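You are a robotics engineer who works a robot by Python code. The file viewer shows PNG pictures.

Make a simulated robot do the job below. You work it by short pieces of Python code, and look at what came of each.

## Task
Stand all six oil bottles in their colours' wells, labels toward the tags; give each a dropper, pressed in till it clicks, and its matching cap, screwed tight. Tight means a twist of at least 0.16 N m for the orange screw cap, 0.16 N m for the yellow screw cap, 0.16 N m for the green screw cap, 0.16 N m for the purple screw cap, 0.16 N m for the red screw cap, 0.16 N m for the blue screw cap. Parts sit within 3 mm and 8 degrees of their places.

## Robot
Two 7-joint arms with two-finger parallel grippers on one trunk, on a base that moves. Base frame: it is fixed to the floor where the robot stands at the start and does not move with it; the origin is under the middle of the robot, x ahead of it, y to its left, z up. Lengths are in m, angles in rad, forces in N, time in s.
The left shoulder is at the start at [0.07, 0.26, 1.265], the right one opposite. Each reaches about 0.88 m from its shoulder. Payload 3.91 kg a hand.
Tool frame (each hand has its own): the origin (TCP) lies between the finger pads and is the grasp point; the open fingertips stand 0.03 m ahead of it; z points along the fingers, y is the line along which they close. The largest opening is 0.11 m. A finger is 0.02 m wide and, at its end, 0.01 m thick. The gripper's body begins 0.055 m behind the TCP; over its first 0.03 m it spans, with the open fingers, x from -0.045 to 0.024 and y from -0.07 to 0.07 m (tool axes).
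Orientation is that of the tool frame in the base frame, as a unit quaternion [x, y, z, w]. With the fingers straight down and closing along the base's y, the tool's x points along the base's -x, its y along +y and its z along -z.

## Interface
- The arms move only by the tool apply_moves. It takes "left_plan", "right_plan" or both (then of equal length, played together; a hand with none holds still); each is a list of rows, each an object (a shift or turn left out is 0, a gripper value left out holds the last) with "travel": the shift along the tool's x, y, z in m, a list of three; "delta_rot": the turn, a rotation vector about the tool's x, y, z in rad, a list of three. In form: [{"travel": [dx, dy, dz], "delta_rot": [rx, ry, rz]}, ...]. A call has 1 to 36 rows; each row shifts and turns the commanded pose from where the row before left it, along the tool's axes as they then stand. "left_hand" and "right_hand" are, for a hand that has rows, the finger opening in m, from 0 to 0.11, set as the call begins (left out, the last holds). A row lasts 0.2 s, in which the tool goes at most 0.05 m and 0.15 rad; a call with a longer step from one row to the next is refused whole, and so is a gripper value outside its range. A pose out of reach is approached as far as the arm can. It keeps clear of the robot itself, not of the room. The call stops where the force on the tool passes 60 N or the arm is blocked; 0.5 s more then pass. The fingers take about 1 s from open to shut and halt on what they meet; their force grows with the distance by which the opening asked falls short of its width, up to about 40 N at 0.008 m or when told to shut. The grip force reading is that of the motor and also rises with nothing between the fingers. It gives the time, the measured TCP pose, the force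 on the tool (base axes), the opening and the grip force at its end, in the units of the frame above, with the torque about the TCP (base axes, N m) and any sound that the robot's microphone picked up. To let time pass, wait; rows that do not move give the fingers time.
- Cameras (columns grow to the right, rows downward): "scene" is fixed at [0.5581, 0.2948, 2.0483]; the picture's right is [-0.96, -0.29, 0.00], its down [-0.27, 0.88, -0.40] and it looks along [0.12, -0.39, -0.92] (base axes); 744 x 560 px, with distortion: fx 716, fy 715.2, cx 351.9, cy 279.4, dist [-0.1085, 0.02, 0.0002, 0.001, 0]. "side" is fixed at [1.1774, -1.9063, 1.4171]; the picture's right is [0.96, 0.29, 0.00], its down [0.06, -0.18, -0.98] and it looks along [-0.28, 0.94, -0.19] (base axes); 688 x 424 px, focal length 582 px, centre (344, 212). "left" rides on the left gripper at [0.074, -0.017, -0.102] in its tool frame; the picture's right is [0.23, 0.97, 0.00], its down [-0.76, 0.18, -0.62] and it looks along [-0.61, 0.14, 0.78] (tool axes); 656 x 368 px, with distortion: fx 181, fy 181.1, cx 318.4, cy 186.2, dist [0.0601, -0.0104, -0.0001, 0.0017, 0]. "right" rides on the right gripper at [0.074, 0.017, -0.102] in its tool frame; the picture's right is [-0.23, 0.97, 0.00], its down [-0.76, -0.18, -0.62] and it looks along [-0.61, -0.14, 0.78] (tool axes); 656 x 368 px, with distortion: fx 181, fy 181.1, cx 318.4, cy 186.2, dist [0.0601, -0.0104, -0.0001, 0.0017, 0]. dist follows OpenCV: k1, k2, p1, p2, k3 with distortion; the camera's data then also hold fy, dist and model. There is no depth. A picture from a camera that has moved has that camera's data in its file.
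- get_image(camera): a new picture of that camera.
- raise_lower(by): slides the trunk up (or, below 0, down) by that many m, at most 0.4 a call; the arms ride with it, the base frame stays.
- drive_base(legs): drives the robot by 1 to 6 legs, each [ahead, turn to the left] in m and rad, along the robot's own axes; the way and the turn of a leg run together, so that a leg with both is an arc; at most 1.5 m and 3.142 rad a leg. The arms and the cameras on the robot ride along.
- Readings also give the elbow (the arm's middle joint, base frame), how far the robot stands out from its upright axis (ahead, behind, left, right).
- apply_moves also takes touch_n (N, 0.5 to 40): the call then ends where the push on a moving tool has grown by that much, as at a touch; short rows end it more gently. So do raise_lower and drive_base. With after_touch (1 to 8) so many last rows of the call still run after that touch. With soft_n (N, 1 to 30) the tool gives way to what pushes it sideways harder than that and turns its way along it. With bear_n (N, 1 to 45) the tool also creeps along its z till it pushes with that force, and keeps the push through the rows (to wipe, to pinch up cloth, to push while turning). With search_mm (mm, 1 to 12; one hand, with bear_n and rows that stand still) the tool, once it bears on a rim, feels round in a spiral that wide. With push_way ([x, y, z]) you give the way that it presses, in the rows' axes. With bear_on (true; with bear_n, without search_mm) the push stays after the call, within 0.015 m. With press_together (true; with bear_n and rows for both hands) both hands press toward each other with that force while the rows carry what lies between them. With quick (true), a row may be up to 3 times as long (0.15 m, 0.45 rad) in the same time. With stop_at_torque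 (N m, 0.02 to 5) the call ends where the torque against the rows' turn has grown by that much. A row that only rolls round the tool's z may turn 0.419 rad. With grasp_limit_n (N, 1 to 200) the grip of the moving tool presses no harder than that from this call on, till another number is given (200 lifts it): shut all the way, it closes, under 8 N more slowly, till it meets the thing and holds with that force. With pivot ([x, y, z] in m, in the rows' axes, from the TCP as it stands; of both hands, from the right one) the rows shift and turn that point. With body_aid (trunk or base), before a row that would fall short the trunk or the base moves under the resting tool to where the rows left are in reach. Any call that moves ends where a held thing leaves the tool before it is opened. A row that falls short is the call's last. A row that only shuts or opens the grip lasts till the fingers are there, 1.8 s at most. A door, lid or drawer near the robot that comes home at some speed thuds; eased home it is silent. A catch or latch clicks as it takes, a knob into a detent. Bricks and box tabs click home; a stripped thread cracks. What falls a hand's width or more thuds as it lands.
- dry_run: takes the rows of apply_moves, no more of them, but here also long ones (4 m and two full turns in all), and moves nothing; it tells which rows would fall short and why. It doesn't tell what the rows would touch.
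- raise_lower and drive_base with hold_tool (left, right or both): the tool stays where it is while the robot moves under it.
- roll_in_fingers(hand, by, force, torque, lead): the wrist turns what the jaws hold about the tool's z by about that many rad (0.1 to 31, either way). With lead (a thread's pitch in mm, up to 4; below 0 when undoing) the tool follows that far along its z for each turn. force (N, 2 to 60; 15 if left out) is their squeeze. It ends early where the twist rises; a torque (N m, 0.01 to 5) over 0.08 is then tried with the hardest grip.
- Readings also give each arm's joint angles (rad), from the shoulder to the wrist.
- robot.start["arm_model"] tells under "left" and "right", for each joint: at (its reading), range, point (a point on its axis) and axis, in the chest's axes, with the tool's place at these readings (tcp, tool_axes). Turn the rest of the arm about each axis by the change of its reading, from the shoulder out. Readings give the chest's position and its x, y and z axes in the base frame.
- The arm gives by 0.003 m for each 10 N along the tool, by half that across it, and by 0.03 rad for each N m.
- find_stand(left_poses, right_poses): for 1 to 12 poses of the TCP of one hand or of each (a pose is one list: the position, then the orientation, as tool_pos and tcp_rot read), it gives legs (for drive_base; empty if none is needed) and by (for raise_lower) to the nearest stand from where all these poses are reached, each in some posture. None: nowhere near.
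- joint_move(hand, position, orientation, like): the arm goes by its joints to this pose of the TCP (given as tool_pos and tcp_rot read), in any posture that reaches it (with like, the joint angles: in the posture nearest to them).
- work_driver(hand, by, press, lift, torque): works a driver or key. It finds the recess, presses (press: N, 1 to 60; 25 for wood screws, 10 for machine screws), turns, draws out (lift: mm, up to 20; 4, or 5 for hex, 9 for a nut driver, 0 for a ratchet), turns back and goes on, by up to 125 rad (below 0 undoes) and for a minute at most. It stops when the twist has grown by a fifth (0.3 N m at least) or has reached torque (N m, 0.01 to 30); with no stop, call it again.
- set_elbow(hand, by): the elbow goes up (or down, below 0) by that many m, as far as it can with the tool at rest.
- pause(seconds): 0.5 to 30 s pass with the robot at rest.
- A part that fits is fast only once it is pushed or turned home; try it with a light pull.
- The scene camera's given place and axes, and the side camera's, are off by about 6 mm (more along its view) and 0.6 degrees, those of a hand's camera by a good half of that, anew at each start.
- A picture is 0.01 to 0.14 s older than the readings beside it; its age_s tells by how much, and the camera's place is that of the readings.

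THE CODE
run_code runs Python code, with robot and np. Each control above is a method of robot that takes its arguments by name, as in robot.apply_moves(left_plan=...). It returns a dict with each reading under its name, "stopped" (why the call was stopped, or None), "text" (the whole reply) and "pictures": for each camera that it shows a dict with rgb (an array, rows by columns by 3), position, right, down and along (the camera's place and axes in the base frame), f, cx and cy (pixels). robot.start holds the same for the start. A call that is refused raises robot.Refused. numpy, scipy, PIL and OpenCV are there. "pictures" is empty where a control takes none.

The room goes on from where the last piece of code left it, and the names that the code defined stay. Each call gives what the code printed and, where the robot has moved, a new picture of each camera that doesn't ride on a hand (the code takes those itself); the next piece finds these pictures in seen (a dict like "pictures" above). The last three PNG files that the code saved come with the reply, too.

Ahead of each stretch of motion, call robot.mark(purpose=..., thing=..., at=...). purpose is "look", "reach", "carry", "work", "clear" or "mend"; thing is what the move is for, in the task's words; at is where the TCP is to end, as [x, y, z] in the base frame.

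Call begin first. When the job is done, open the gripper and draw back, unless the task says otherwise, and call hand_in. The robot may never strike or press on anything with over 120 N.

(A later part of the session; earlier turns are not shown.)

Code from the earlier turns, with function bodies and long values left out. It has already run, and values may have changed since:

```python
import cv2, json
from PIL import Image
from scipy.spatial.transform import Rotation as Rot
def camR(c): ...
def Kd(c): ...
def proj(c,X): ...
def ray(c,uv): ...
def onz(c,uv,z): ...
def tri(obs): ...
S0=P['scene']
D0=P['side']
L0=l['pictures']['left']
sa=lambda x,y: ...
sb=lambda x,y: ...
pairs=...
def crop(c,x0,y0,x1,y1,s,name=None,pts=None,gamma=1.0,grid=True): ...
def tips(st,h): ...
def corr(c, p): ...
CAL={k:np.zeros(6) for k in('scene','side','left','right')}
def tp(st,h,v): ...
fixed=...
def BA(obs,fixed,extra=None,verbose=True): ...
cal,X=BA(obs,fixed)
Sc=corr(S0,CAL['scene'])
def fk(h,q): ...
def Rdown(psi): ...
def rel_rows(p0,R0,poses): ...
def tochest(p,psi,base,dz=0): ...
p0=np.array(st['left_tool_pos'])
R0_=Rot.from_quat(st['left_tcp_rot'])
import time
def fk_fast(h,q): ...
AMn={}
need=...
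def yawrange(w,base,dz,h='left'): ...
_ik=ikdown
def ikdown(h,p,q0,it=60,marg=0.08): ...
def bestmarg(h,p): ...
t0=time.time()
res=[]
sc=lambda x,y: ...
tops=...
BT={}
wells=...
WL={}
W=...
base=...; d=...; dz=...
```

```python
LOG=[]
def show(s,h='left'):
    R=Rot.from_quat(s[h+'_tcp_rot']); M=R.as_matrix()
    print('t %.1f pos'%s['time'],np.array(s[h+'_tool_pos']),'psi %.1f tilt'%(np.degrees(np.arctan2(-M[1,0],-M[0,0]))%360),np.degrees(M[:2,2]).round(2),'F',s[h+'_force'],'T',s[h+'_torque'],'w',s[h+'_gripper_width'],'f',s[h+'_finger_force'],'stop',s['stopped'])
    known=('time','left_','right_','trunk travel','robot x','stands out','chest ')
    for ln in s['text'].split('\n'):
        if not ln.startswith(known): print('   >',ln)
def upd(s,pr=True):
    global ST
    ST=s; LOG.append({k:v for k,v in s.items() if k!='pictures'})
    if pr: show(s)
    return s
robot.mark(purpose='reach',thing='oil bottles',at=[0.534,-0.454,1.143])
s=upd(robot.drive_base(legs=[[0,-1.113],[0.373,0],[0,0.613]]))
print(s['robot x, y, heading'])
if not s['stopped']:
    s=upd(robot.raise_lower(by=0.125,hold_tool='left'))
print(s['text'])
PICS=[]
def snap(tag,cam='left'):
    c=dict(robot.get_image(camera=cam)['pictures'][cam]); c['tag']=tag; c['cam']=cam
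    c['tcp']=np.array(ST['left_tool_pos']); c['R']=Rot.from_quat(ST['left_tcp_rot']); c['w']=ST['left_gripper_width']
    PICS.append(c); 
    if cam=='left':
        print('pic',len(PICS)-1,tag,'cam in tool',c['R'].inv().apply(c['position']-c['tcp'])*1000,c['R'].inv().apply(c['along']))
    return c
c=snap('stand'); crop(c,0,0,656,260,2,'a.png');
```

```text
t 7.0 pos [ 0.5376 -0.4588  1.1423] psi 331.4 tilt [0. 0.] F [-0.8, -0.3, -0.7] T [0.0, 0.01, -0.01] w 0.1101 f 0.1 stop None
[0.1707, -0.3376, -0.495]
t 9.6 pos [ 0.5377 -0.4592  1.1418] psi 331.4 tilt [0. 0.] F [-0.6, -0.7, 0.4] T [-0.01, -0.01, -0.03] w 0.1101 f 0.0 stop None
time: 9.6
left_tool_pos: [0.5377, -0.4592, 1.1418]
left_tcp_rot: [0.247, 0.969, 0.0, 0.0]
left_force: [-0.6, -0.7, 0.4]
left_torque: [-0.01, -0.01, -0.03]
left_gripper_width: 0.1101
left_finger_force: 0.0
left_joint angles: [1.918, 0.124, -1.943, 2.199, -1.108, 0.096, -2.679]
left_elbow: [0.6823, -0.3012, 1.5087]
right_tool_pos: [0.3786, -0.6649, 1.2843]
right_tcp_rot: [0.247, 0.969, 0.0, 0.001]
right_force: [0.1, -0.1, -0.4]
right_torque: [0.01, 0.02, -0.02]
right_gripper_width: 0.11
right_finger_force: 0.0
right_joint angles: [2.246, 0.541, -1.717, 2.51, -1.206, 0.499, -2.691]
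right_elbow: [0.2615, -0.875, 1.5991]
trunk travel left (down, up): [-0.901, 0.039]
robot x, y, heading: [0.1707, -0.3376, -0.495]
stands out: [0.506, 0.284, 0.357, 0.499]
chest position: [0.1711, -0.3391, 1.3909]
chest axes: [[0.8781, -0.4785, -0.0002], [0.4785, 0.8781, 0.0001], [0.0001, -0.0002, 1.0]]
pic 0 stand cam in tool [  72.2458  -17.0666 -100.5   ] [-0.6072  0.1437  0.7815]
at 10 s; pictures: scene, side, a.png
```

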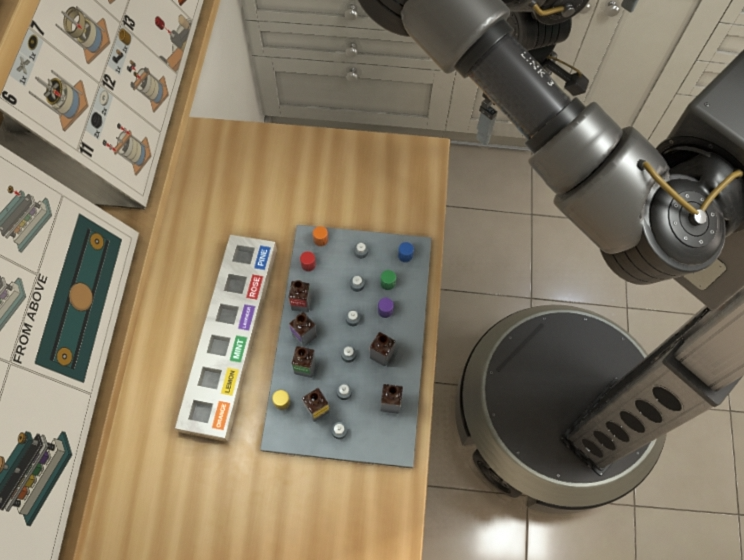

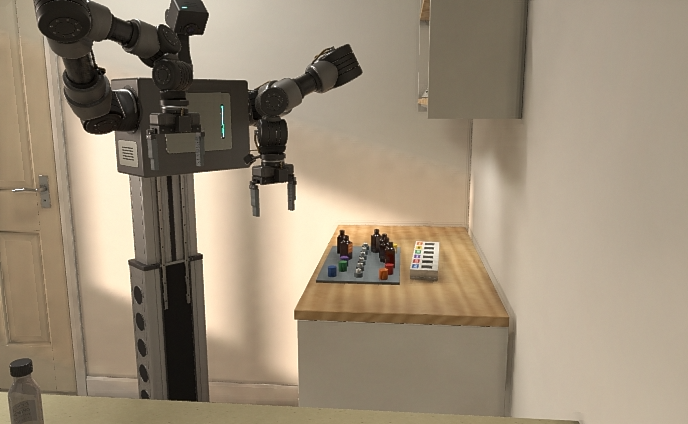

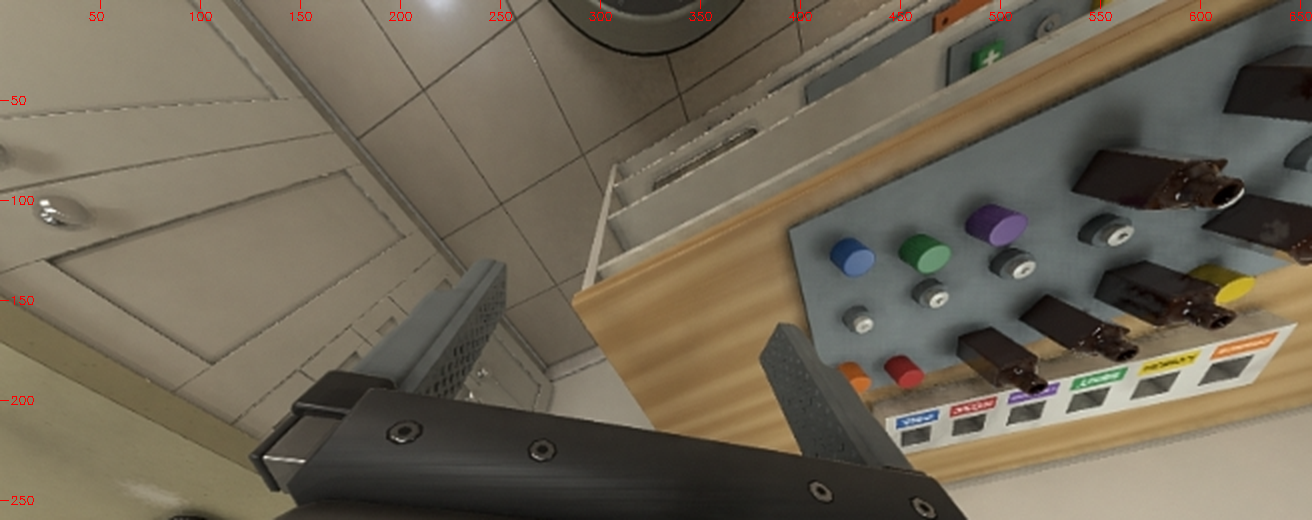

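```python
PSI=[-28.6]   # running yaw of the left hand, unwrapped (deg)
def curpose():
    p=np.array(ST['left_tool_pos']); R=Rot.from_quat(ST['left_tcp_rot']); M=R.as_matrix()
    a=np.degrees(np.arctan2(-M[1,0],-M[0,0])); q7=ST['left_joint angles'][6]
    guess=np.degrees(q7+3.0)+20
    a+=360*np.round((guess-a)/360)
    return p,R,a
def smooth(pts,rad):
    pts=[np.array(p,float) for p in pts]; out=[pts[0]]
    if np.isscalar(rad): rad=[rad]*len(pts)
    for i in range(1,len(pts)-1):
        a,b,c=pts[i-1:i+2]; la=np.linalg.norm((a-b)[:3]); lc=np.linalg.norm((c-b)[:3])
        fa=min(rad[i-1]/max(la,1e-9),0.5 if i>1 else 0.8); fc=min(rad[i-1]/max(lc,1e-9),0.5 if i<len(pts)-2 else 0.8)
        s=b+(a-b)*fa; e=b+(c-b)*fc
        out+=list(np.linspace(out[-1],s,40)[1:])
        out+=[(1-t)**2*s+2*t*(1-t)*b+t*t*e for t in np.linspace(0,1,30)[1:]]
    out+=list(np.linspace(out[-1],pts[-1],40)[1:])
    return np.array(out)
def plan(wps,rad=0.03,v=0.04,w=8.0,vz=0.025,ease=(2,2),start=None):
    # wps: [x,y,z,psi deg]; returns sampled poses
    p,R,a=curpose()
    D=smooth([np.r_[p,a] if start is None else start]+list(wps),rad)
    d=np.diff(D,axis=0)
    cost=np.maximum.reduce([np.linalg.norm(d[:,:3],axis=1)/v,np.abs(d[:,3])/w,np.abs(d[:,2])/vz])+1e-9
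    S=np.r_[0,np.cumsum(cost)]
    for N in range(1,200):
        k=np.arange(N); sp=np.minimum.reduce([np.ones(N),(k+1)/(ease[0]+1),(N-k)/(ease[1]+1)])
        if sp.sum()>=S[-1]: break
    s=np.cumsum(sp)/sp.sum()*S[-1]
    return np.array([np.interp(s,S,D[:,j]) for j in range(4)]).T,D
def torows(Q):
    p,R,a=curpose()
    return rel_rows(p,R,[(q[:3],Rdown(np.radians(q[3]))) for q in Q])
def go(wps,hand=None,rad=0.03,v=0.04,w=8.0,vz=0.025,ease=(2,2),still=0,**kw):
    Q,D=plan(wps,rad,v,w,vz,ease); rows=torows(Q)+[{}]*still
    assert len(rows)<=36,len(rows)
    if hand is not None: kw['left_hand']=hand
    s=robot.apply_moves(left_plan=rows,**kw); upd(s)
    print('   rows',len(rows),'err mm',((np.array(s['left_tool_pos'])-Q[-1,:3])*1000).round(1),'elbow',s['left_elbow'],'q',s['left_joint angles'],'chest z',s['chest position'][2])
    return s
wps=[[0.76,-0.18,1.05,85],[0.795,-0.136,1.02,99.9]]
Q,D=plan(wps,0.04); print(len(Q),curpose()); print(robot.dry_run(left_plan=torows(Q))['text'])
robot.mark(purpose='reach',thing='red oil bottle',at=[0.795,-0.136,0.952])
s=go(wps,hand=0.052,rad=0.04)
c=snap('over red'); crop(c,0,0,656,260,2,'a.png');crop(c,230,60,430,220,6,'b.png');
```

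```text
19 (array([ 0.5377, -0.4592,  1.1418]), Rotation.from_matrix(array([[-0.878 ,  0.4787,  0.    ],
                            [ 0.4787,  0.878 ,  0.    ],
                            [ 0.    ,  0.    , -1.    ]])), np.float64(-28.600554898371175))
every row is in reach
t 13.7 pos [ 0.7953 -0.1339  1.0194] psi 99.7 tilt [-0.09  0.07] F [0.5, 0.3, -0.5] T [-0.02, 0.04, -0.01] w 0.0525 f 0.0 stop None
   > left joints allow a turn about the tool's z of: [1.222, -4.887]
   rows 19 err mm [ 0.3  2.1 -0.6] elbow [0.6852, 0.041, 1.3941] q [1.677, 1.08, -2.15, 1.749, -1.087, -0.033, -1.827] chest z 1.3917
pic 1 over red cam in tool [ 75.0852 -16.9951 -99.8369] [-0.6065  0.1418  0.7824]
at 14 s; pictures: scene, side, a.png, b.png
```

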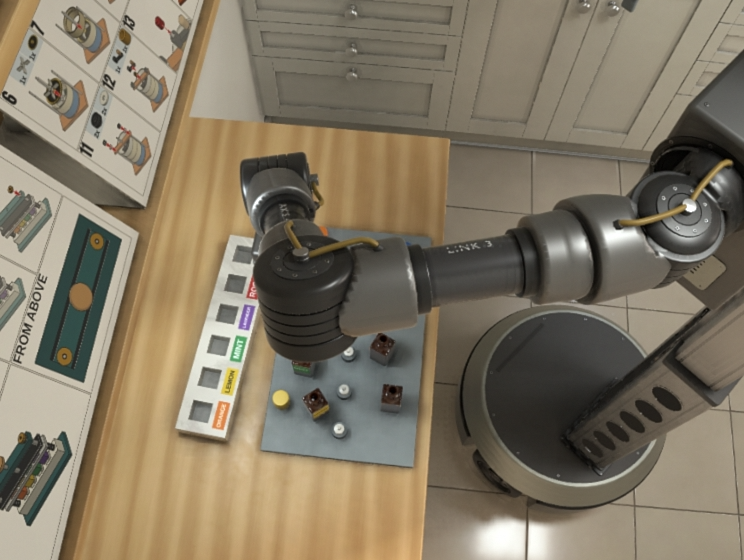

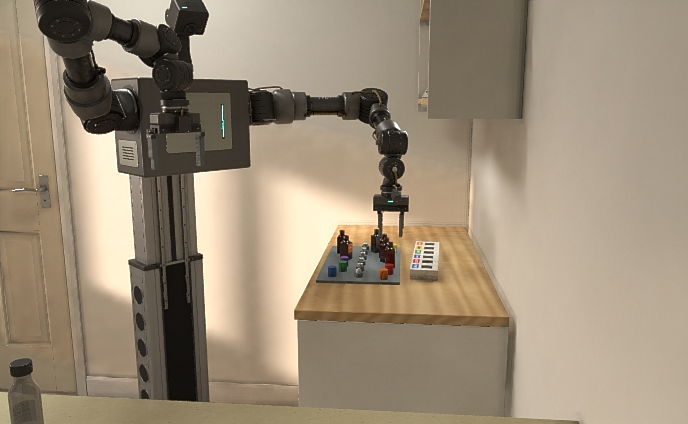

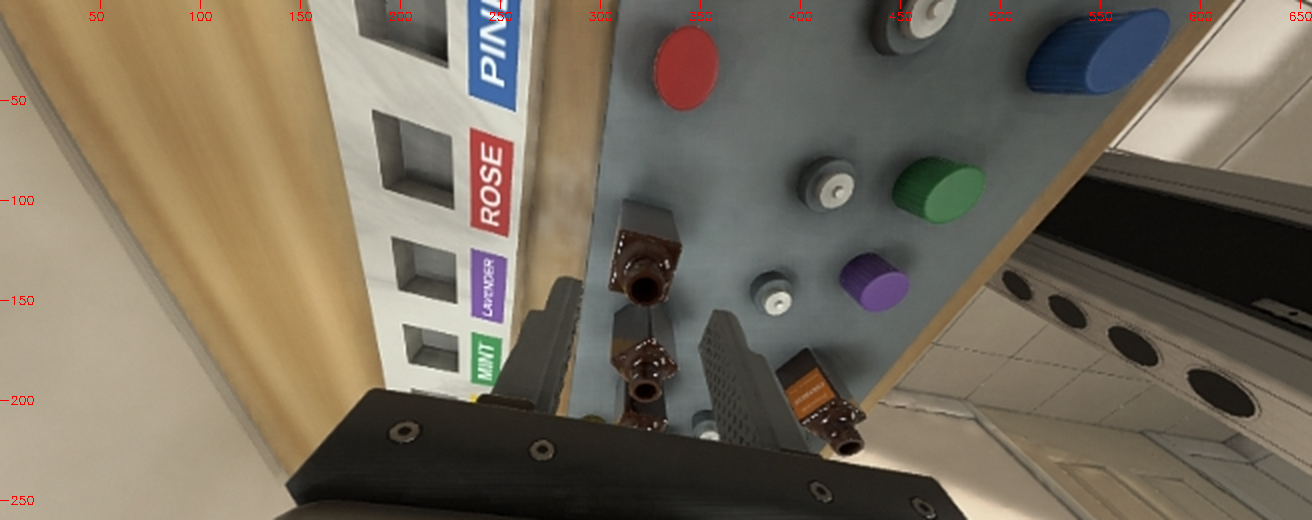

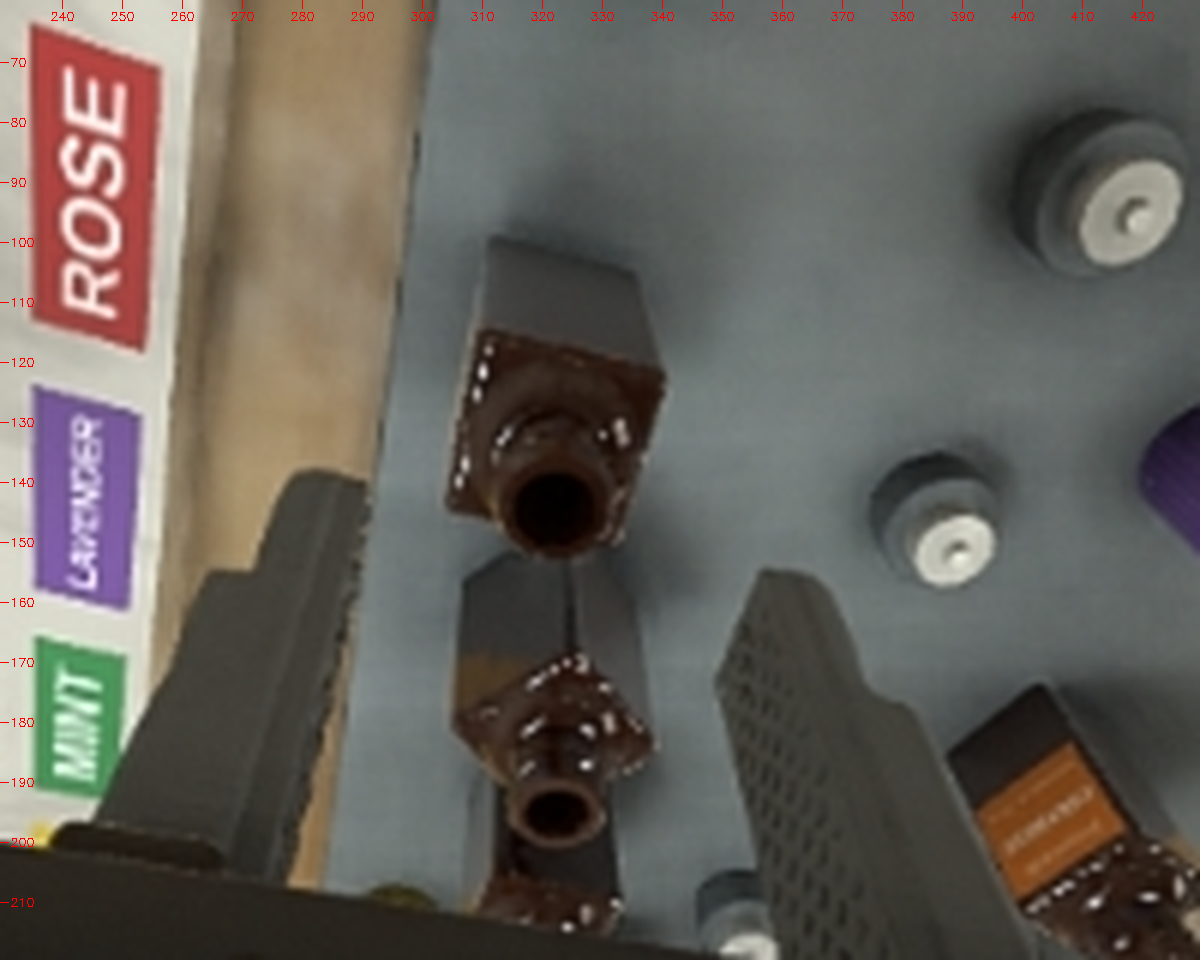

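```python
c2=robot.get_image(camera='left')['pictures']['left']
print(c2['position'],PICS[1]['position'],np.abs(c2['rgb'].astype(int)-PICS[1]['rgb']).mean())
for cc in (L0,PICS[0],PICS[1]): print(cc['position'],cc['right'],cc['down'],cc['along'])
def fkw(s):
    t,R,pts,ax=fk_fast('left',np.array(s['left_joint angles'])); A=np.array(s['chest axes']).T
    return A@t+s['chest position']
for s_ in [robot.start]+LOG: print(np.array(s_['left_tool_pos']),fkw(s_),s_['chest position'],s_['robot x, y, heading'])
c=PICS[1]
CT=np.array([.074,-.017,-.102])
def toolcam(c):
    # camera in tool frame with nominal mount
    d=dict(c); d['position']=CT.copy()
    for k in('right','down','along'): d[k]=c['R'].inv().apply(c[k])
    return d
tc=toolcam(c); print(tc['right'],tc['down'],tc['along'])
w=c['w']/2
F=np.array([[x,s*(w+y),z] for s in(-1,1) for x in(-.01,.01) for y in (0,.01) for z in (.03,.0)])
pts=list(proj(tc,F))
crop(c,250,120,400,215,8,'a.png',pts,gamma=.6);
Rz=Rot.from_euler('z',6.8,degrees=True)
pts=[]
for k,v in WL.items(): pts+=list(proj(c,[v+Rz.apply([a*.017,b*.017,0]) for a in(-1,1) for b in(-1,1)]))
for k,(v,a) in BT.items(): pts+=list(proj(c,[v+Rot.from_euler('z',a,degrees=True).apply([i*.015,j*.015,0]) for i in(-1,1) for j in(-1,1)]+[[v[0],v[1],.967]]))
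pts+=list(proj(c,[X[k] for k in('blue','green','purple','red','d1')]))
crop(c,150,0,600,240,3,'b.png',pts,gamma=.7);
```

```text
[ 0.8248 -0.2052  1.1191] [ 0.8248 -0.2052  1.1191] 6.73382958863556
[0.3071 0.0523 1.244 ] [-0.2289  0.9735 -0.0001] [0.76   0.1788 0.6248] [ 0.6082  0.143  -0.7808]
[ 0.4661 -0.4396  1.2423] [0.2648 0.9643 0.0009] [ 0.7534 -0.2075  0.624 ] [ 0.6019 -0.1645 -0.7815]
[ 0.8248 -0.2052  1.1191] [-0.9213 -0.389  -0.0001] [-0.304   0.7197  0.6243] [-0.2427  0.5751 -0.7813]
[0.3816 0.072  1.1427] [0.3796 0.0703 1.1417] [-0.0005, -0.0006, 1.2641] [0.0004, 0.0015, 0.0]
[ 0.5376 -0.4588  1.1423] [ 0.5359 -0.4576  1.142 ] [0.1682, -0.3383, 1.2655] [0.1707, -0.3376, -0.495]
[ 0.5377 -0.4592  1.1418] [ 0.539  -0.459   1.1422] [0.1711, -0.3391, 1.3909] [0.1707, -0.3376, -0.495]
[ 0.7953 -0.1339  1.0194] [ 0.7943 -0.1342  1.019 ] [0.1706, -0.3391, 1.3917] [0.1707, -0.3376, -0.495]
[0.229  0.9735 0.001 ] [-0.7614  0.1798 -0.6229] [-0.6065  0.1418  0.7824]
at 14 s; pictures: a.png, b.png
```

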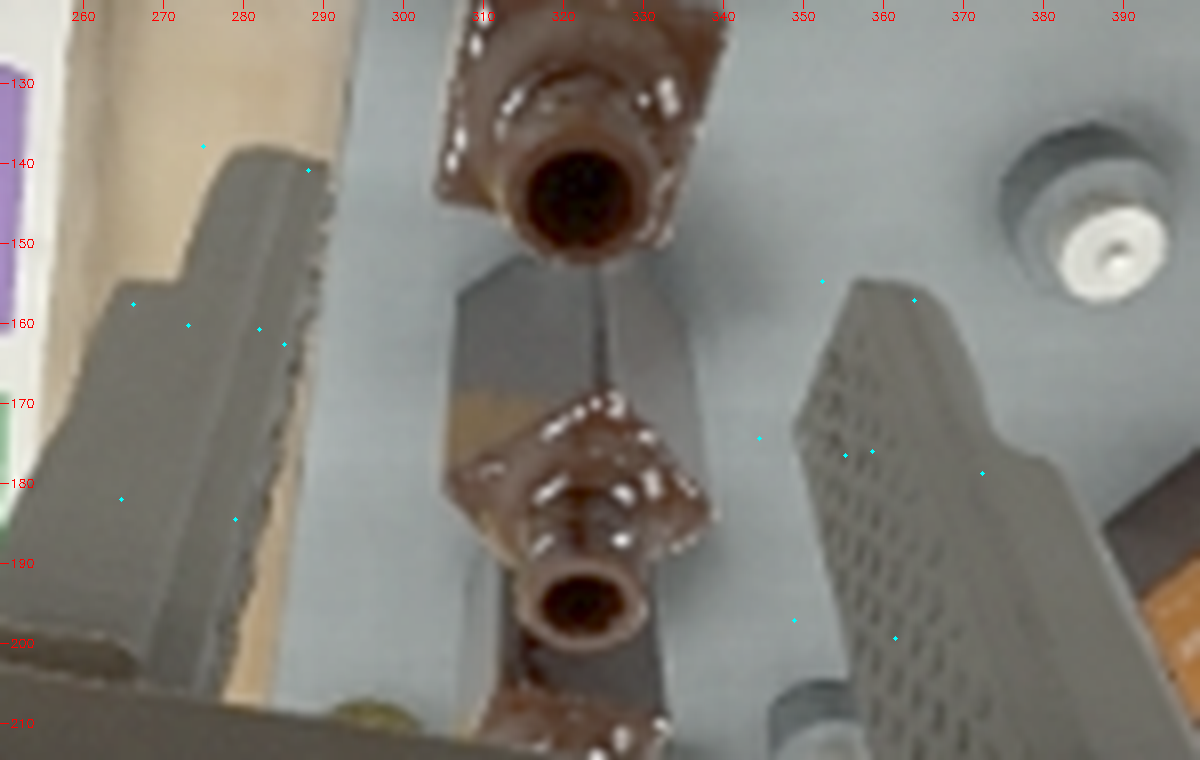

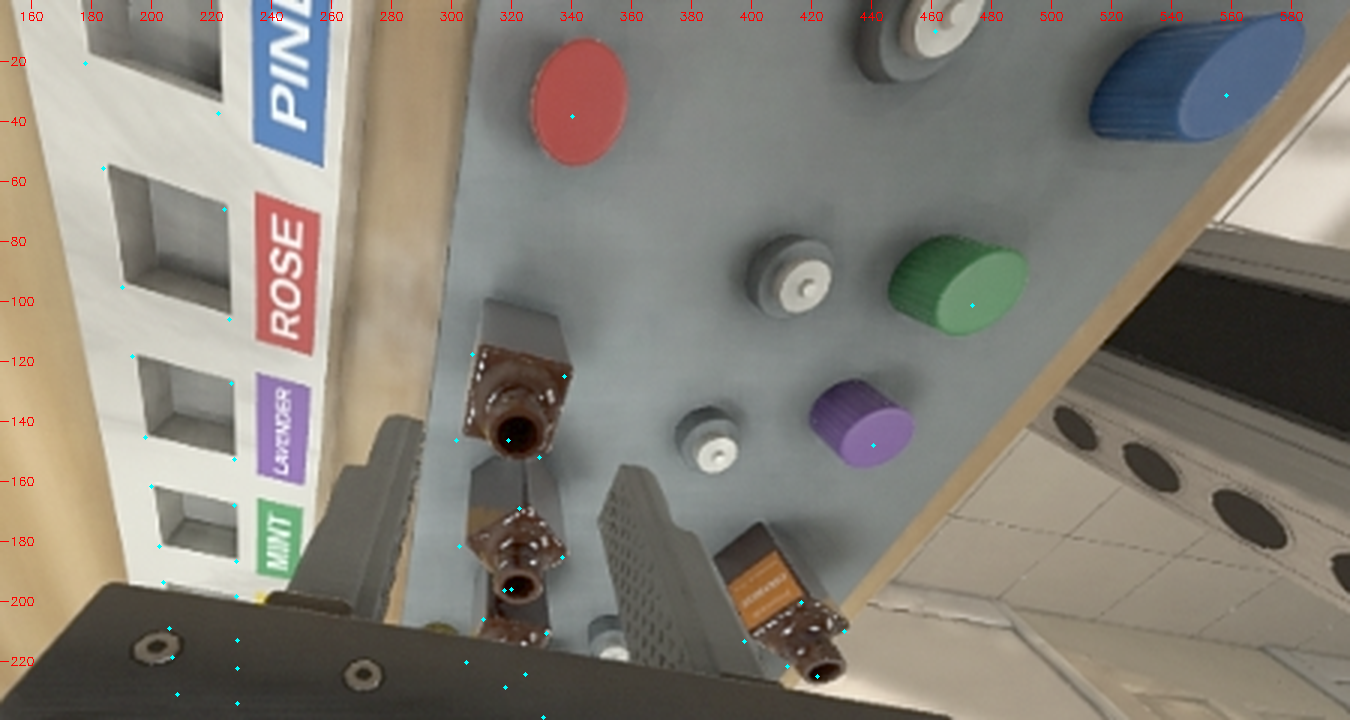

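```python
from scipy.ndimage import map_coordinates, gaussian_filter
COL=['blue','red','purple','green','yellow','orange']
G={};PR={}
def par(n,v,s,m=None): G[n]=float(v); PR[n]=(float(v if m is None else m),s)
for cn,sr,stt in(('scene',.007,.005),('side',.007,.005),('left',.004,.003)):
    for i in range(6): par(f'{cn}{i}',CAL[cn][i] if cn!='left' else 0,sr if i<3 else stt,0)
G['left3']=-.0025
wc=np.mean([WL[k] for k in COL],0)
for n_,v,s_ in[('rx',wc[0],.01),('ry',wc[1],.01),('ryaw',np.radians(6.8),.03),('rz',.9095,.005),('pitch',.058,.002),('ws',.017,.002),('tx',.0345,.004),('tw',.0105,.003),('th',.0235,.003),
    ('mz',.884,.005),('bs',.015,.001),('bh',.060,.004),('nh',.083,.004),('nri',.0055,.002),('nro',.008,.002),('cr',.0128,.002),('ch',.031,.004),('dr',.008,.002),('dh',.023,.004),('fx',.01,.002),('fz',.03,.001),('fy',0,.001)]: par(n_,v,s_)
for k,(v,a) in BT.items(): par('bx'+k,v[0],.01);par('by'+k,v[1],.01);par('ba'+k,np.radians(a),.1)
cappx={'blue':(984,176),'orange':(641,112),'red':(591,211),'green':(914,287),'purple':(904,396),'yellow':(483,772)}
for k,p in cappx.items(): v=onz(Sc,sa(*p),.916)[0]; par('cx'+k,v[0],.01);par('cy'+k,v[1],.01)
drpx=[(803,169),(788,303),(771,441),(754,586),(735,738),(716,896)]
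for i,p in enumerate(drpx): v=onz(Sc,sa(*p),.907)[0]; par(f'dx{i}',v[0],.01);par(f'dy{i}',v[1],.01)
RM=camR({'right':[.229,.9735,0],'down':[-.7608,.179,-.6238],'along':[-.6072,.1428,.7816]})
def rz2(a): return np.array([[np.cos(a),-np.sin(a),0],[np.sin(a),np.cos(a),0],[0,0,1]])
def wellc(g,k): return np.array([g['rx'],g['ry'],g['rz']])+rz2(g['ryaw'])@[0,(COL.index(k)-2.5)*g['pitch'],0]
def segs(A,B,m=6,e=.15):
    t=np.linspace(e,1-e,m)[None,:,None]; A=np.array(A)[:,None];B=np.array(B)[:,None]
    return (A+(B-A)*t).reshape(-1,3),np.repeat((B-A)[:,0],m,0)
SQ=np.array([[1,1,0],[-1,1,0],[-1,-1,0],[1,-1,0.]])
def rect(c,a,hx,hy,m=6):
    Q=c+(SQ*[hx,hy,0])@rz2(a).T; return segs(Q,np.roll(Q,-1,0),m)
TH=np.linspace(0,2*np.pi,24,endpoint=False); CI=np.c_[np.cos(TH),np.sin(TH),0*TH]; CTn=np.c_[-np.sin(TH),np.cos(TH),0*TH]
def circ(c,r): return np.array(c)+r*CI,CTn
def boxe(c,a,h,z0,z1):
    Q=np.array([c[0],c[1],0])+(SQ*h)@rz2(a).T; T=Q+[0,0,z1]; B=Q+[0,0,z0]
    return segs(np.vstack([T,B,B]),np.vstack([np.roll(T,-1,0),np.roll(B,-1,0),T]),5)
def boxsel(c,a,h,cp):
    Q=np.array([c[0],c[1],0])+(SQ*h)@rz2(a).T; mid=(Q+np.roll(Q,-1,0))/2; nrm=mid-[c[0],c[1],0]
    vis=np.einsum('ij,ij->i',nrm,np.r_[cp[:2],0]-mid)>0
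    return np.repeat(np.r_[~vis,vis,vis!=np.roll(vis,1)],5)
RK=['rx','ry','ryaw','rz','pitch']
FE={}
for k in COL:
    FE['well'+k]=(lambda g,k=k:rect(wellc(g,k),g['ryaw'],g['ws'],g['ws']),RK+['ws'],None)
    FE['tag'+k]=(lambda g,k=k:rect(wellc(g,k)+rz2(g['ryaw'])@[-g['tx'],0,0],g['ryaw'],g['tw'],g['th']),RK+['tx','tw','th'],None)
    FE['bot'+k]=(lambda g,k=k:boxe([g['bx'+k],g['by'+k]],g['ba'+k],g['bs'],g['mz'],g['mz']+g['bh']),['bx'+k,'by'+k,'ba'+k,'bs','mz','bh'],lambda g,cp,k=k:boxsel([g['bx'+k],g['by'+k]],g['ba'+k],g['bs'],cp))
    FE['neck'+k]=(lambda g,k=k:circ([g['bx'+k],g['by'+k],g['mz']+g['nh']],g['nri']),['bx'+k,'by'+k,'mz','nh','nri'],None)
    FE['cap'+k]=(lambda g,k=k:[np.vstack(z) for z in zip(circ([g['cx'+k],g['cy'+k],g['mz']+g['ch']],g['cr']),circ([g['cx'+k],g['cy'+k],g['mz']],g['cr']))],['cx'+k,'cy'+k,'mz','ch','cr'],
                 lambda g,cp,k=k:np.r_[CI[:,:2]@(cp[:2]-[g['cx'+k],g['cy'+k]])<g['cr']-.003,CI[:,:2]@(cp[:2]-[g['cx'+k],g['cy'+k]])>g['cr']+.003])
for i in range(6):
    FE[f'drop{i}']=(lambda g,i=i:circ([g[f'dx{i}'],g[f'dy{i}'],g['mz']+g['dh']],g['dr']),[f'dx{i}',f'dy{i}','mz','dh','dr'],None)
def addpic(c,cam,name):
    c['cam']=cam; c['name']=name; c['obs']={}
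    c['img']=gaussian_filter(c['rgb'].astype(np.float32),(0.6,0.6,0))
    if cam=='left':
        Rc=Rot.from_matrix(camR(c).T@RM); Rt=Rot.concatenate([Rc,c['R']]).mean([2,1]); c['R0']=Rt.as_matrix()
        c['p0']=(c['tcp']+c['position']-Rt.apply(CT))/2
        for i in range(6): par(f'{name}_{i}',0,.0012 if i<3 else .0007)
def toolpose(g,c):
    d=np.array([g[f"{c['name']}_{i}"] for i in range(6)])
    return c['p0']+d[3:],Rot.from_rotvec(d[:3]).as_matrix()@c['R0']
def camof(g,c,tool=False):
    e=np.array([g[f"{c['cam']}{i}"] for i in range(6)])
    d={k:c[k] for k in('f','cx','cy','fy','dist') if k in c}
    if c['cam']=='left':
        p,R=(np.zeros(3),np.eye(3)) if tool else toolpose(g,c)
        d['position']=p+R@CT; d['right'],d['down'],d['along']=RM@R.T
    else:
        for k in('position','right','down','along'): d[k]=c[k]
    return corr(d,e)
def gripmask(c):
    m=np.zeros(c['rgb'].shape[:2],np.uint8); tc=camof(G,c,True); w=c['w']/2
    cv2.fillPoly(m,[np.array([(183,191),(470,235),(508,287),(570,368),(40,368),(120,225)],np.int32)],1)
    for s in(-1,1):
        B=np.array([[x,s*(w+y),z] for x in(-.0115,.0115) for y,z in((-.001,.031),(.011,.031),(.018,.003),(.024,-.05),(-.001,-.05))])
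        cv2.fillConvexPoly(m,cv2.convexHull(proj(tc,B).astype(np.int32)),1)
    return cv2.dilate(m,np.ones((5,5),np.uint8))
def occluded(cp,Xs,cyl):
    o=np.zeros(len(Xs),bool); t=np.linspace(0.01,0.9,120)[None,:,None]
    Pp=Xs[:,None]+(cp-Xs)[:,None]*t*min(1,0.3/np.linalg.norm(cp-Xs[0]))
    for x,y,r,z0,z1 in cyl:
        o|=((np.hypot(Pp[...,0]-x,Pp[...,1]-y)<r)&(Pp[...,2]>z0)&(Pp[...,2]<z1)).any(1)
    return o
def findedges(c,uv,nr,rng,thr=4):
    s=np.arange(-rng-1,rng+1.01,.25); Pp=uv[:,None]+nr[:,None]*s[None,:,None]; tg=np.c_[-nr[:,1],nr[:,0]]
    V=sum(np.stack([map_coordinates(c['img'][...,ch],[Pp[...,1]+o*tg[:,None,1],Pp[...,0]+o*tg[:,None,0]],order=1,mode='nearest') for ch in range(3)],-1) for o in(-.5,0,.5))/3
    g=np.linalg.norm(V[:,4:]-V[:,:-4],axis=2)/np.sqrt(3); s=s[2:-2]
    gw=g*np.exp(-.5*(s/(rng*1.0))**2); j=gw.argmax(1); out=np.zeros(len(uv)); ok=np.zeros(len(uv),bool)
    for i in range(len(uv)):
        k=j[i]
        while 0<k<len(s)-1 and max(g[i,k-1],g[i,k+1])>g[i,k]: k+=1 if g[i,k+1]>g[i,k-1] else -1
        if k<2 or k>len(s)-3: continue
        wv=np.maximum(g[i,k-2:k+3]-g[i,k-2:k+3].min(),0)+1e-6; a,b,_=np.polyfit(s[k-2:k+3]-s[k],g[i,k-2:k+3],2)
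        out[i]=s[k]+(np.clip(-b/(2*a),-.4,.4) if a<0 else 0); ok[i]=g[i,k]>thr
    return uv+nr*out[:,None],ok
def measure(c,names,rng):
    cam=camof(G,c); H,Wd=c['rgb'].shape[:2]; m=gripmask(c) if c['cam']=='left' else np.zeros((H,Wd),np.uint8)
    if 'mask' in c: m=m|c['mask']
    for n_ in names:
        f,deps,sel=FE[n_]; Xs,Ts=f(G); cm=cam
        tool=n_.startswith('T')
        if tool: cm=camof(G,c,True)
        Y=(Xs-cm['position'])@camR(cm).T
        if (Y[:,2]<.02).any() or (np.hypot(Y[:,0],Y[:,1])/Y[:,2]).max()>1.9: c['obs'].pop(n_,None); continue
        uv=proj(cm,Xs); tg=proj(cm,Xs+Ts/np.linalg.norm(Ts,axis=1,keepdims=True)*1e-4)-uv; tg/=np.linalg.norm(tg,axis=1,keepdims=True); nr=np.c_[tg[:,1],-tg[:,0]]
        ok=(uv[:,0]>4)&(uv[:,0]<Wd-5)&(uv[:,1]>4)&(uv[:,1]<H-5)
        if not tool:
            ok[ok]&=m[uv[ok,1].round().astype(int),uv[ok,0].round().astype(int)]==0
            ok&=~occluded(cm['position'],Xs,[v for k,vs in c['cyl'].items() for v in vs if not(n_ in('bot'+k,'neck'+k,'cap'+k[1:]+'' if k[0]=='C' else '','wneck'+k,'wbot'+k) )])
            if n_.startswith(('bot','wbot')): ok&=~occluded(cm['position'],Xs,c['cyl'][n_.split('bot')[1]][1:])
        if sel: ok&=sel(G,cm['position'])
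        e,ok2=findedges(c,uv,nr,rng); ok&=ok2
        if ok.sum()>=5: c['obs'][n_]=(np.where(ok)[0],e[ok],nr[ok])
        else: c['obs'].pop(n_,None)
def picres(g,c,names=None,cams=None):
    cams=cams or (camof(g,c),camof(g,c,True) if c['cam']=='left' else None); r={}
    for n_ in (names if names is not None else c['obs']):
        ix,e,nr=c['obs'][n_]; r[n_]=np.einsum('ij,ij->i',proj(cams[n_.startswith('T')],FE[n_][0](g)[0][ix])-e,nr)
    return r
PTS=[]   # (pic, function g->xyz in the tool frame, deps, uv, sigma)
def solve(pics,it=4,free=None,sig=0.6):
    names=[n_ for n_ in G if free is None or n_ in free]; ix={n_:i for i,n_ in enumerate(names)}
    for _ in range(it):
        Hs=np.diag([1/PR[n_][1]**2 for n_ in names]); b=np.array([(G[n_]-PR[n_][0])/PR[n_][1]**2 for n_ in names])
        for c in pics:
            if not c['obs']: continue
            cams=(camof(G,c),camof(G,c,True) if c['cam']=='left' else None)
            r0=picres(G,c,None,cams); off={};k=0
            for n_ in r0: off[n_]=k;k+=len(r0[n_])
            r=np.concatenate(list(r0.values())); cp=[f"{c['cam']}{i}" for i in range(6)]+([f"{c['name']}_{i}" for i in range(6)] if c['cam']=='left' else [])
            ps=[p for p in cp+sorted({d for n_ in r0 for d in FE[n_][1]}) if p in ix]; J=np.zeros((k,len(ps)))
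            for j,p in enumerate(ps):
                g=dict(G); g[p]+=1e-5
                r1=picres(g,c) if p in cp else picres(g,c,[n_ for n_ in r0 if p in FE[n_][1]],cams)
                for n_ in r1: J[off[n_]:off[n_]+len(r1[n_]),j]=(r1[n_]-r0[n_])/1e-5
            w=1/(1+(r/sig)**2)/(1.0**2); ii=[ix[p] for p in ps]
            Hs[np.ix_(ii,ii)]+=J.T@(J*w[:,None]); b[ii]+=J.T@(w*r)
        for c,f,deps,uv,sg in PTS:
            def rr(g):
                Xp,tool=f(g); return (proj(camof(g,c,tool),Xp)[0]-uv)/sg
            ps=[p for p in [f"{c['cam']}{i}" for i in range(6)]+deps if p in ix]
            if not ps: continue
            r=rr(G); J=np.array([(rr({**G,p:G[p]+1e-5})-r)/1e-5 for p in ps]).T; ii=[ix[p] for p in ps]
            Hs[np.ix_(ii,ii)]+=J.T@J; b[ii]+=J.T@r
        d=-np.linalg.solve(Hs,b)
        for n_,v in zip(names,d): G[n_]+=v
    global SD
    SD=dict(zip(names,np.sqrt(np.diag(np.linalg.inv(Hs)))))
def overlay(c,x0,y0,x1,y1,s,name,gamma=.7,extra=None):
    im=crop(c,x0,y0,x1,y1,s,None,extra,gamma); cams=(camof(G,c),camof(G,c,True) if c['cam']=='left' else None)
    for n_,(ix,e,nr) in c['obs'].items():
        uv=proj(cams[n_.startswith('T')],FE[n_][0](G)[0][ix])
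        for a,b in zip(uv,e):
            for p,col in((b,(255,0,255)),(a,(0,255,0))):
                q=(p-[x0,y0]+.5)*s-.5; cv2.circle(im,(int(round(q[0])),int(round(q[1]))),1,col,-1)
    if name: Image.fromarray(im).save(name)
    return im
STATE={'mat':set(COL),'well':set(),'caps':set(COL),'drops':set(range(6)),'top':{}}
def stamp(c):
    c['cyl']={}; c['feat']=[]
    for k in COL:
        c['feat'].append('tag'+k)
        if k in STATE['mat']:
            c['cyl'][k]=[(G['bx'+k],G['by'+k],.0215,.88,.946),(G['bx'+k],G['by'+k],.011,.946,.969)]; c['feat']+=['bot'+k,'neck'+k]
        if k in STATE['well']:
            w=wellc(G,k); c['cyl'][k]=[(w[0],w[1],.023,.88,.946),(w[0],w[1],.015 if STATE['top'].get(k)=='cap' else .012,.946,.99 if k in STATE['top'] else .969)]
            if 'wneck'+k in FE and k not in STATE['top']: c['feat']+=['wneck'+k]
            if 'wbot'+k in FE: c['feat']+=['wbot'+k]
        else: c['feat'].append('well'+k)
        if k in STATE['caps']: c['cyl']['C'+k]=[(G['cx'+k],G['cy'+k],.014,.88,.917)]; c['feat'].append('cap'+k)
    c['feat']+=[f'drop{i}' for i in STATE['drops']]
addpic(S0,'scene','S0');addpic(D0,'side','D0');addpic(PICS[0],'left','P0');addpic(PICS[1],'left','P1')
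ALL=[S0,PICS[0],PICS[1]]
for c in ALL+[D0]: stamp(c)
for Xw,cn,c,uv,sg in fixed: PTS.append((c,lambda g,Xw=Xw:(Xw,False),[],uv,sg*1.5))
for k in('blue','orange','red','green','purple'): PTS.append((D0,lambda g,k=k:([g['cx'+k],g['cy'+k],g['mz']+g['ch']],False),['cx'+k,'cy'+k,'mz','ch'],sb(*pairs[k][1]),.5))
for k,kk in(('red','b_red'),('yellow','b_yel'),('blue','b_x'),('orange','b_or')): PTS.append((D0,lambda g,k=k:([g['bx'+k],g['by'+k],g['mz']+g['nh']],False),['bx'+k,'by'+k,'mz','nh'],sb(*pairs[kk][1]),.6))
w1=PICS[1]['w']/2
for c,w_,sx,sy,uv in[(PICS[1],w1,1,1,(356.3,154.3)),(PICS[1],w1,-1,1,(348.8,173.3)),(PICS[1],w1,1,-1,(291.5,140.3))]:
    PTS.append((c,lambda g,w_=w_,sx=sx,sy=sy:([sx*g['fx'],sy*(w_+g['fy']),g['fz']],True),['fx','fy','fz'],np.array(uv),.6))
t0=time.time()
for rng in (4,3,2,1.5):
    for c in ALL: measure(c,c['feat'],rng if c['cam']=='left' else min(rng,2))
    solve(ALL,3,sig=rng/3)
def report(ps=None):
    for cn in('scene','side','left'): print(cn,np.degrees([G[f'{cn}{i}'] for i in range(3)]).round(2),np.array([G[f'{cn}{i}'] for i in range(3,6)])*1000,'sd',np.array([SD.get(f'{cn}{i}',0) for i in range(3,6)])*1000)
    print({n_:(round(G[n_],4),round(float(SD.get(n_,0))*1000,2)) for n_ in (ps or 'rx ry ryaw rz pitch ws tx tw th mz bs bh nh nri cr ch dr dh fx fy fz'.split())})
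report(); print(time.time()-t0)
for c in ALL: r_=np.concatenate(list(picres(G,c).values())); print(c['name'],len(r_),np.median(np.abs(r_)))
overlay(S0,165,215,440,460,5,'a.png');overlay(PICS[1],150,0,600,240,3,'b.png');overlay(PICS[0],390,20,656,240,5,'c.png');
```

```text
scene [-0.71  0.53  0.3 ] [-1.3555 -1.1385 -4.5234] sd [2.8504 2.913  2.5852]
side [-0.1  -0.03 -0.3 ] [-2.7278  2.7457 -1.8929] sd [4.2451 4.2155 4.0228]
left [ 0.07 -0.23 -0.06] [-3.843   0.1905 -0.232 ] sd [0.3753 0.6362 1.2191]
{'rx': (np.float64(0.9038), 0.86), 'ry': (np.float64(-0.0427), 0.99), 'ryaw': (np.float64(0.1184), 2.63), 'rz': (np.float64(0.9122), 1.24), 'pitch': (np.float64(0.058), 0.14), 'ws': (np.float64(0.0167), 0.1), 'tx': (np.float64(0.0348), 0.21), 'tw': (np.float64(0.0099), 0.13), 'th': (np.float64(0.0229), 0.14), 'mz': (np.float64(0.8869), 1.21), 'bs': (np.float64(0.015), 0.11), 'bh': (np.float64(0.059), 0.63), 'nh': (np.float64(0.0828), 0.38), 'nri': (np.float64(0.0063), 0.12), 'cr': (np.float64(0.013), 0.12), 'ch': (np.float64(0.0293), 0.46), 'dr': (np.float64(0.008), 0.09), 'dh': (np.float64(0.0219), 0.36), 'fx': (np.float64(0.0096), 0.35), 'fy': (np.float64(0.0005), 0.35), 'fz': (np.float64(0.0301), 0.9)}
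12.896530628204346
S0 854 0.1332956926742594
P0 674 0.15441322086677595
P1 405 0.14791058963813533
at 14 s; pictures: a.png, b.png, c.png
```

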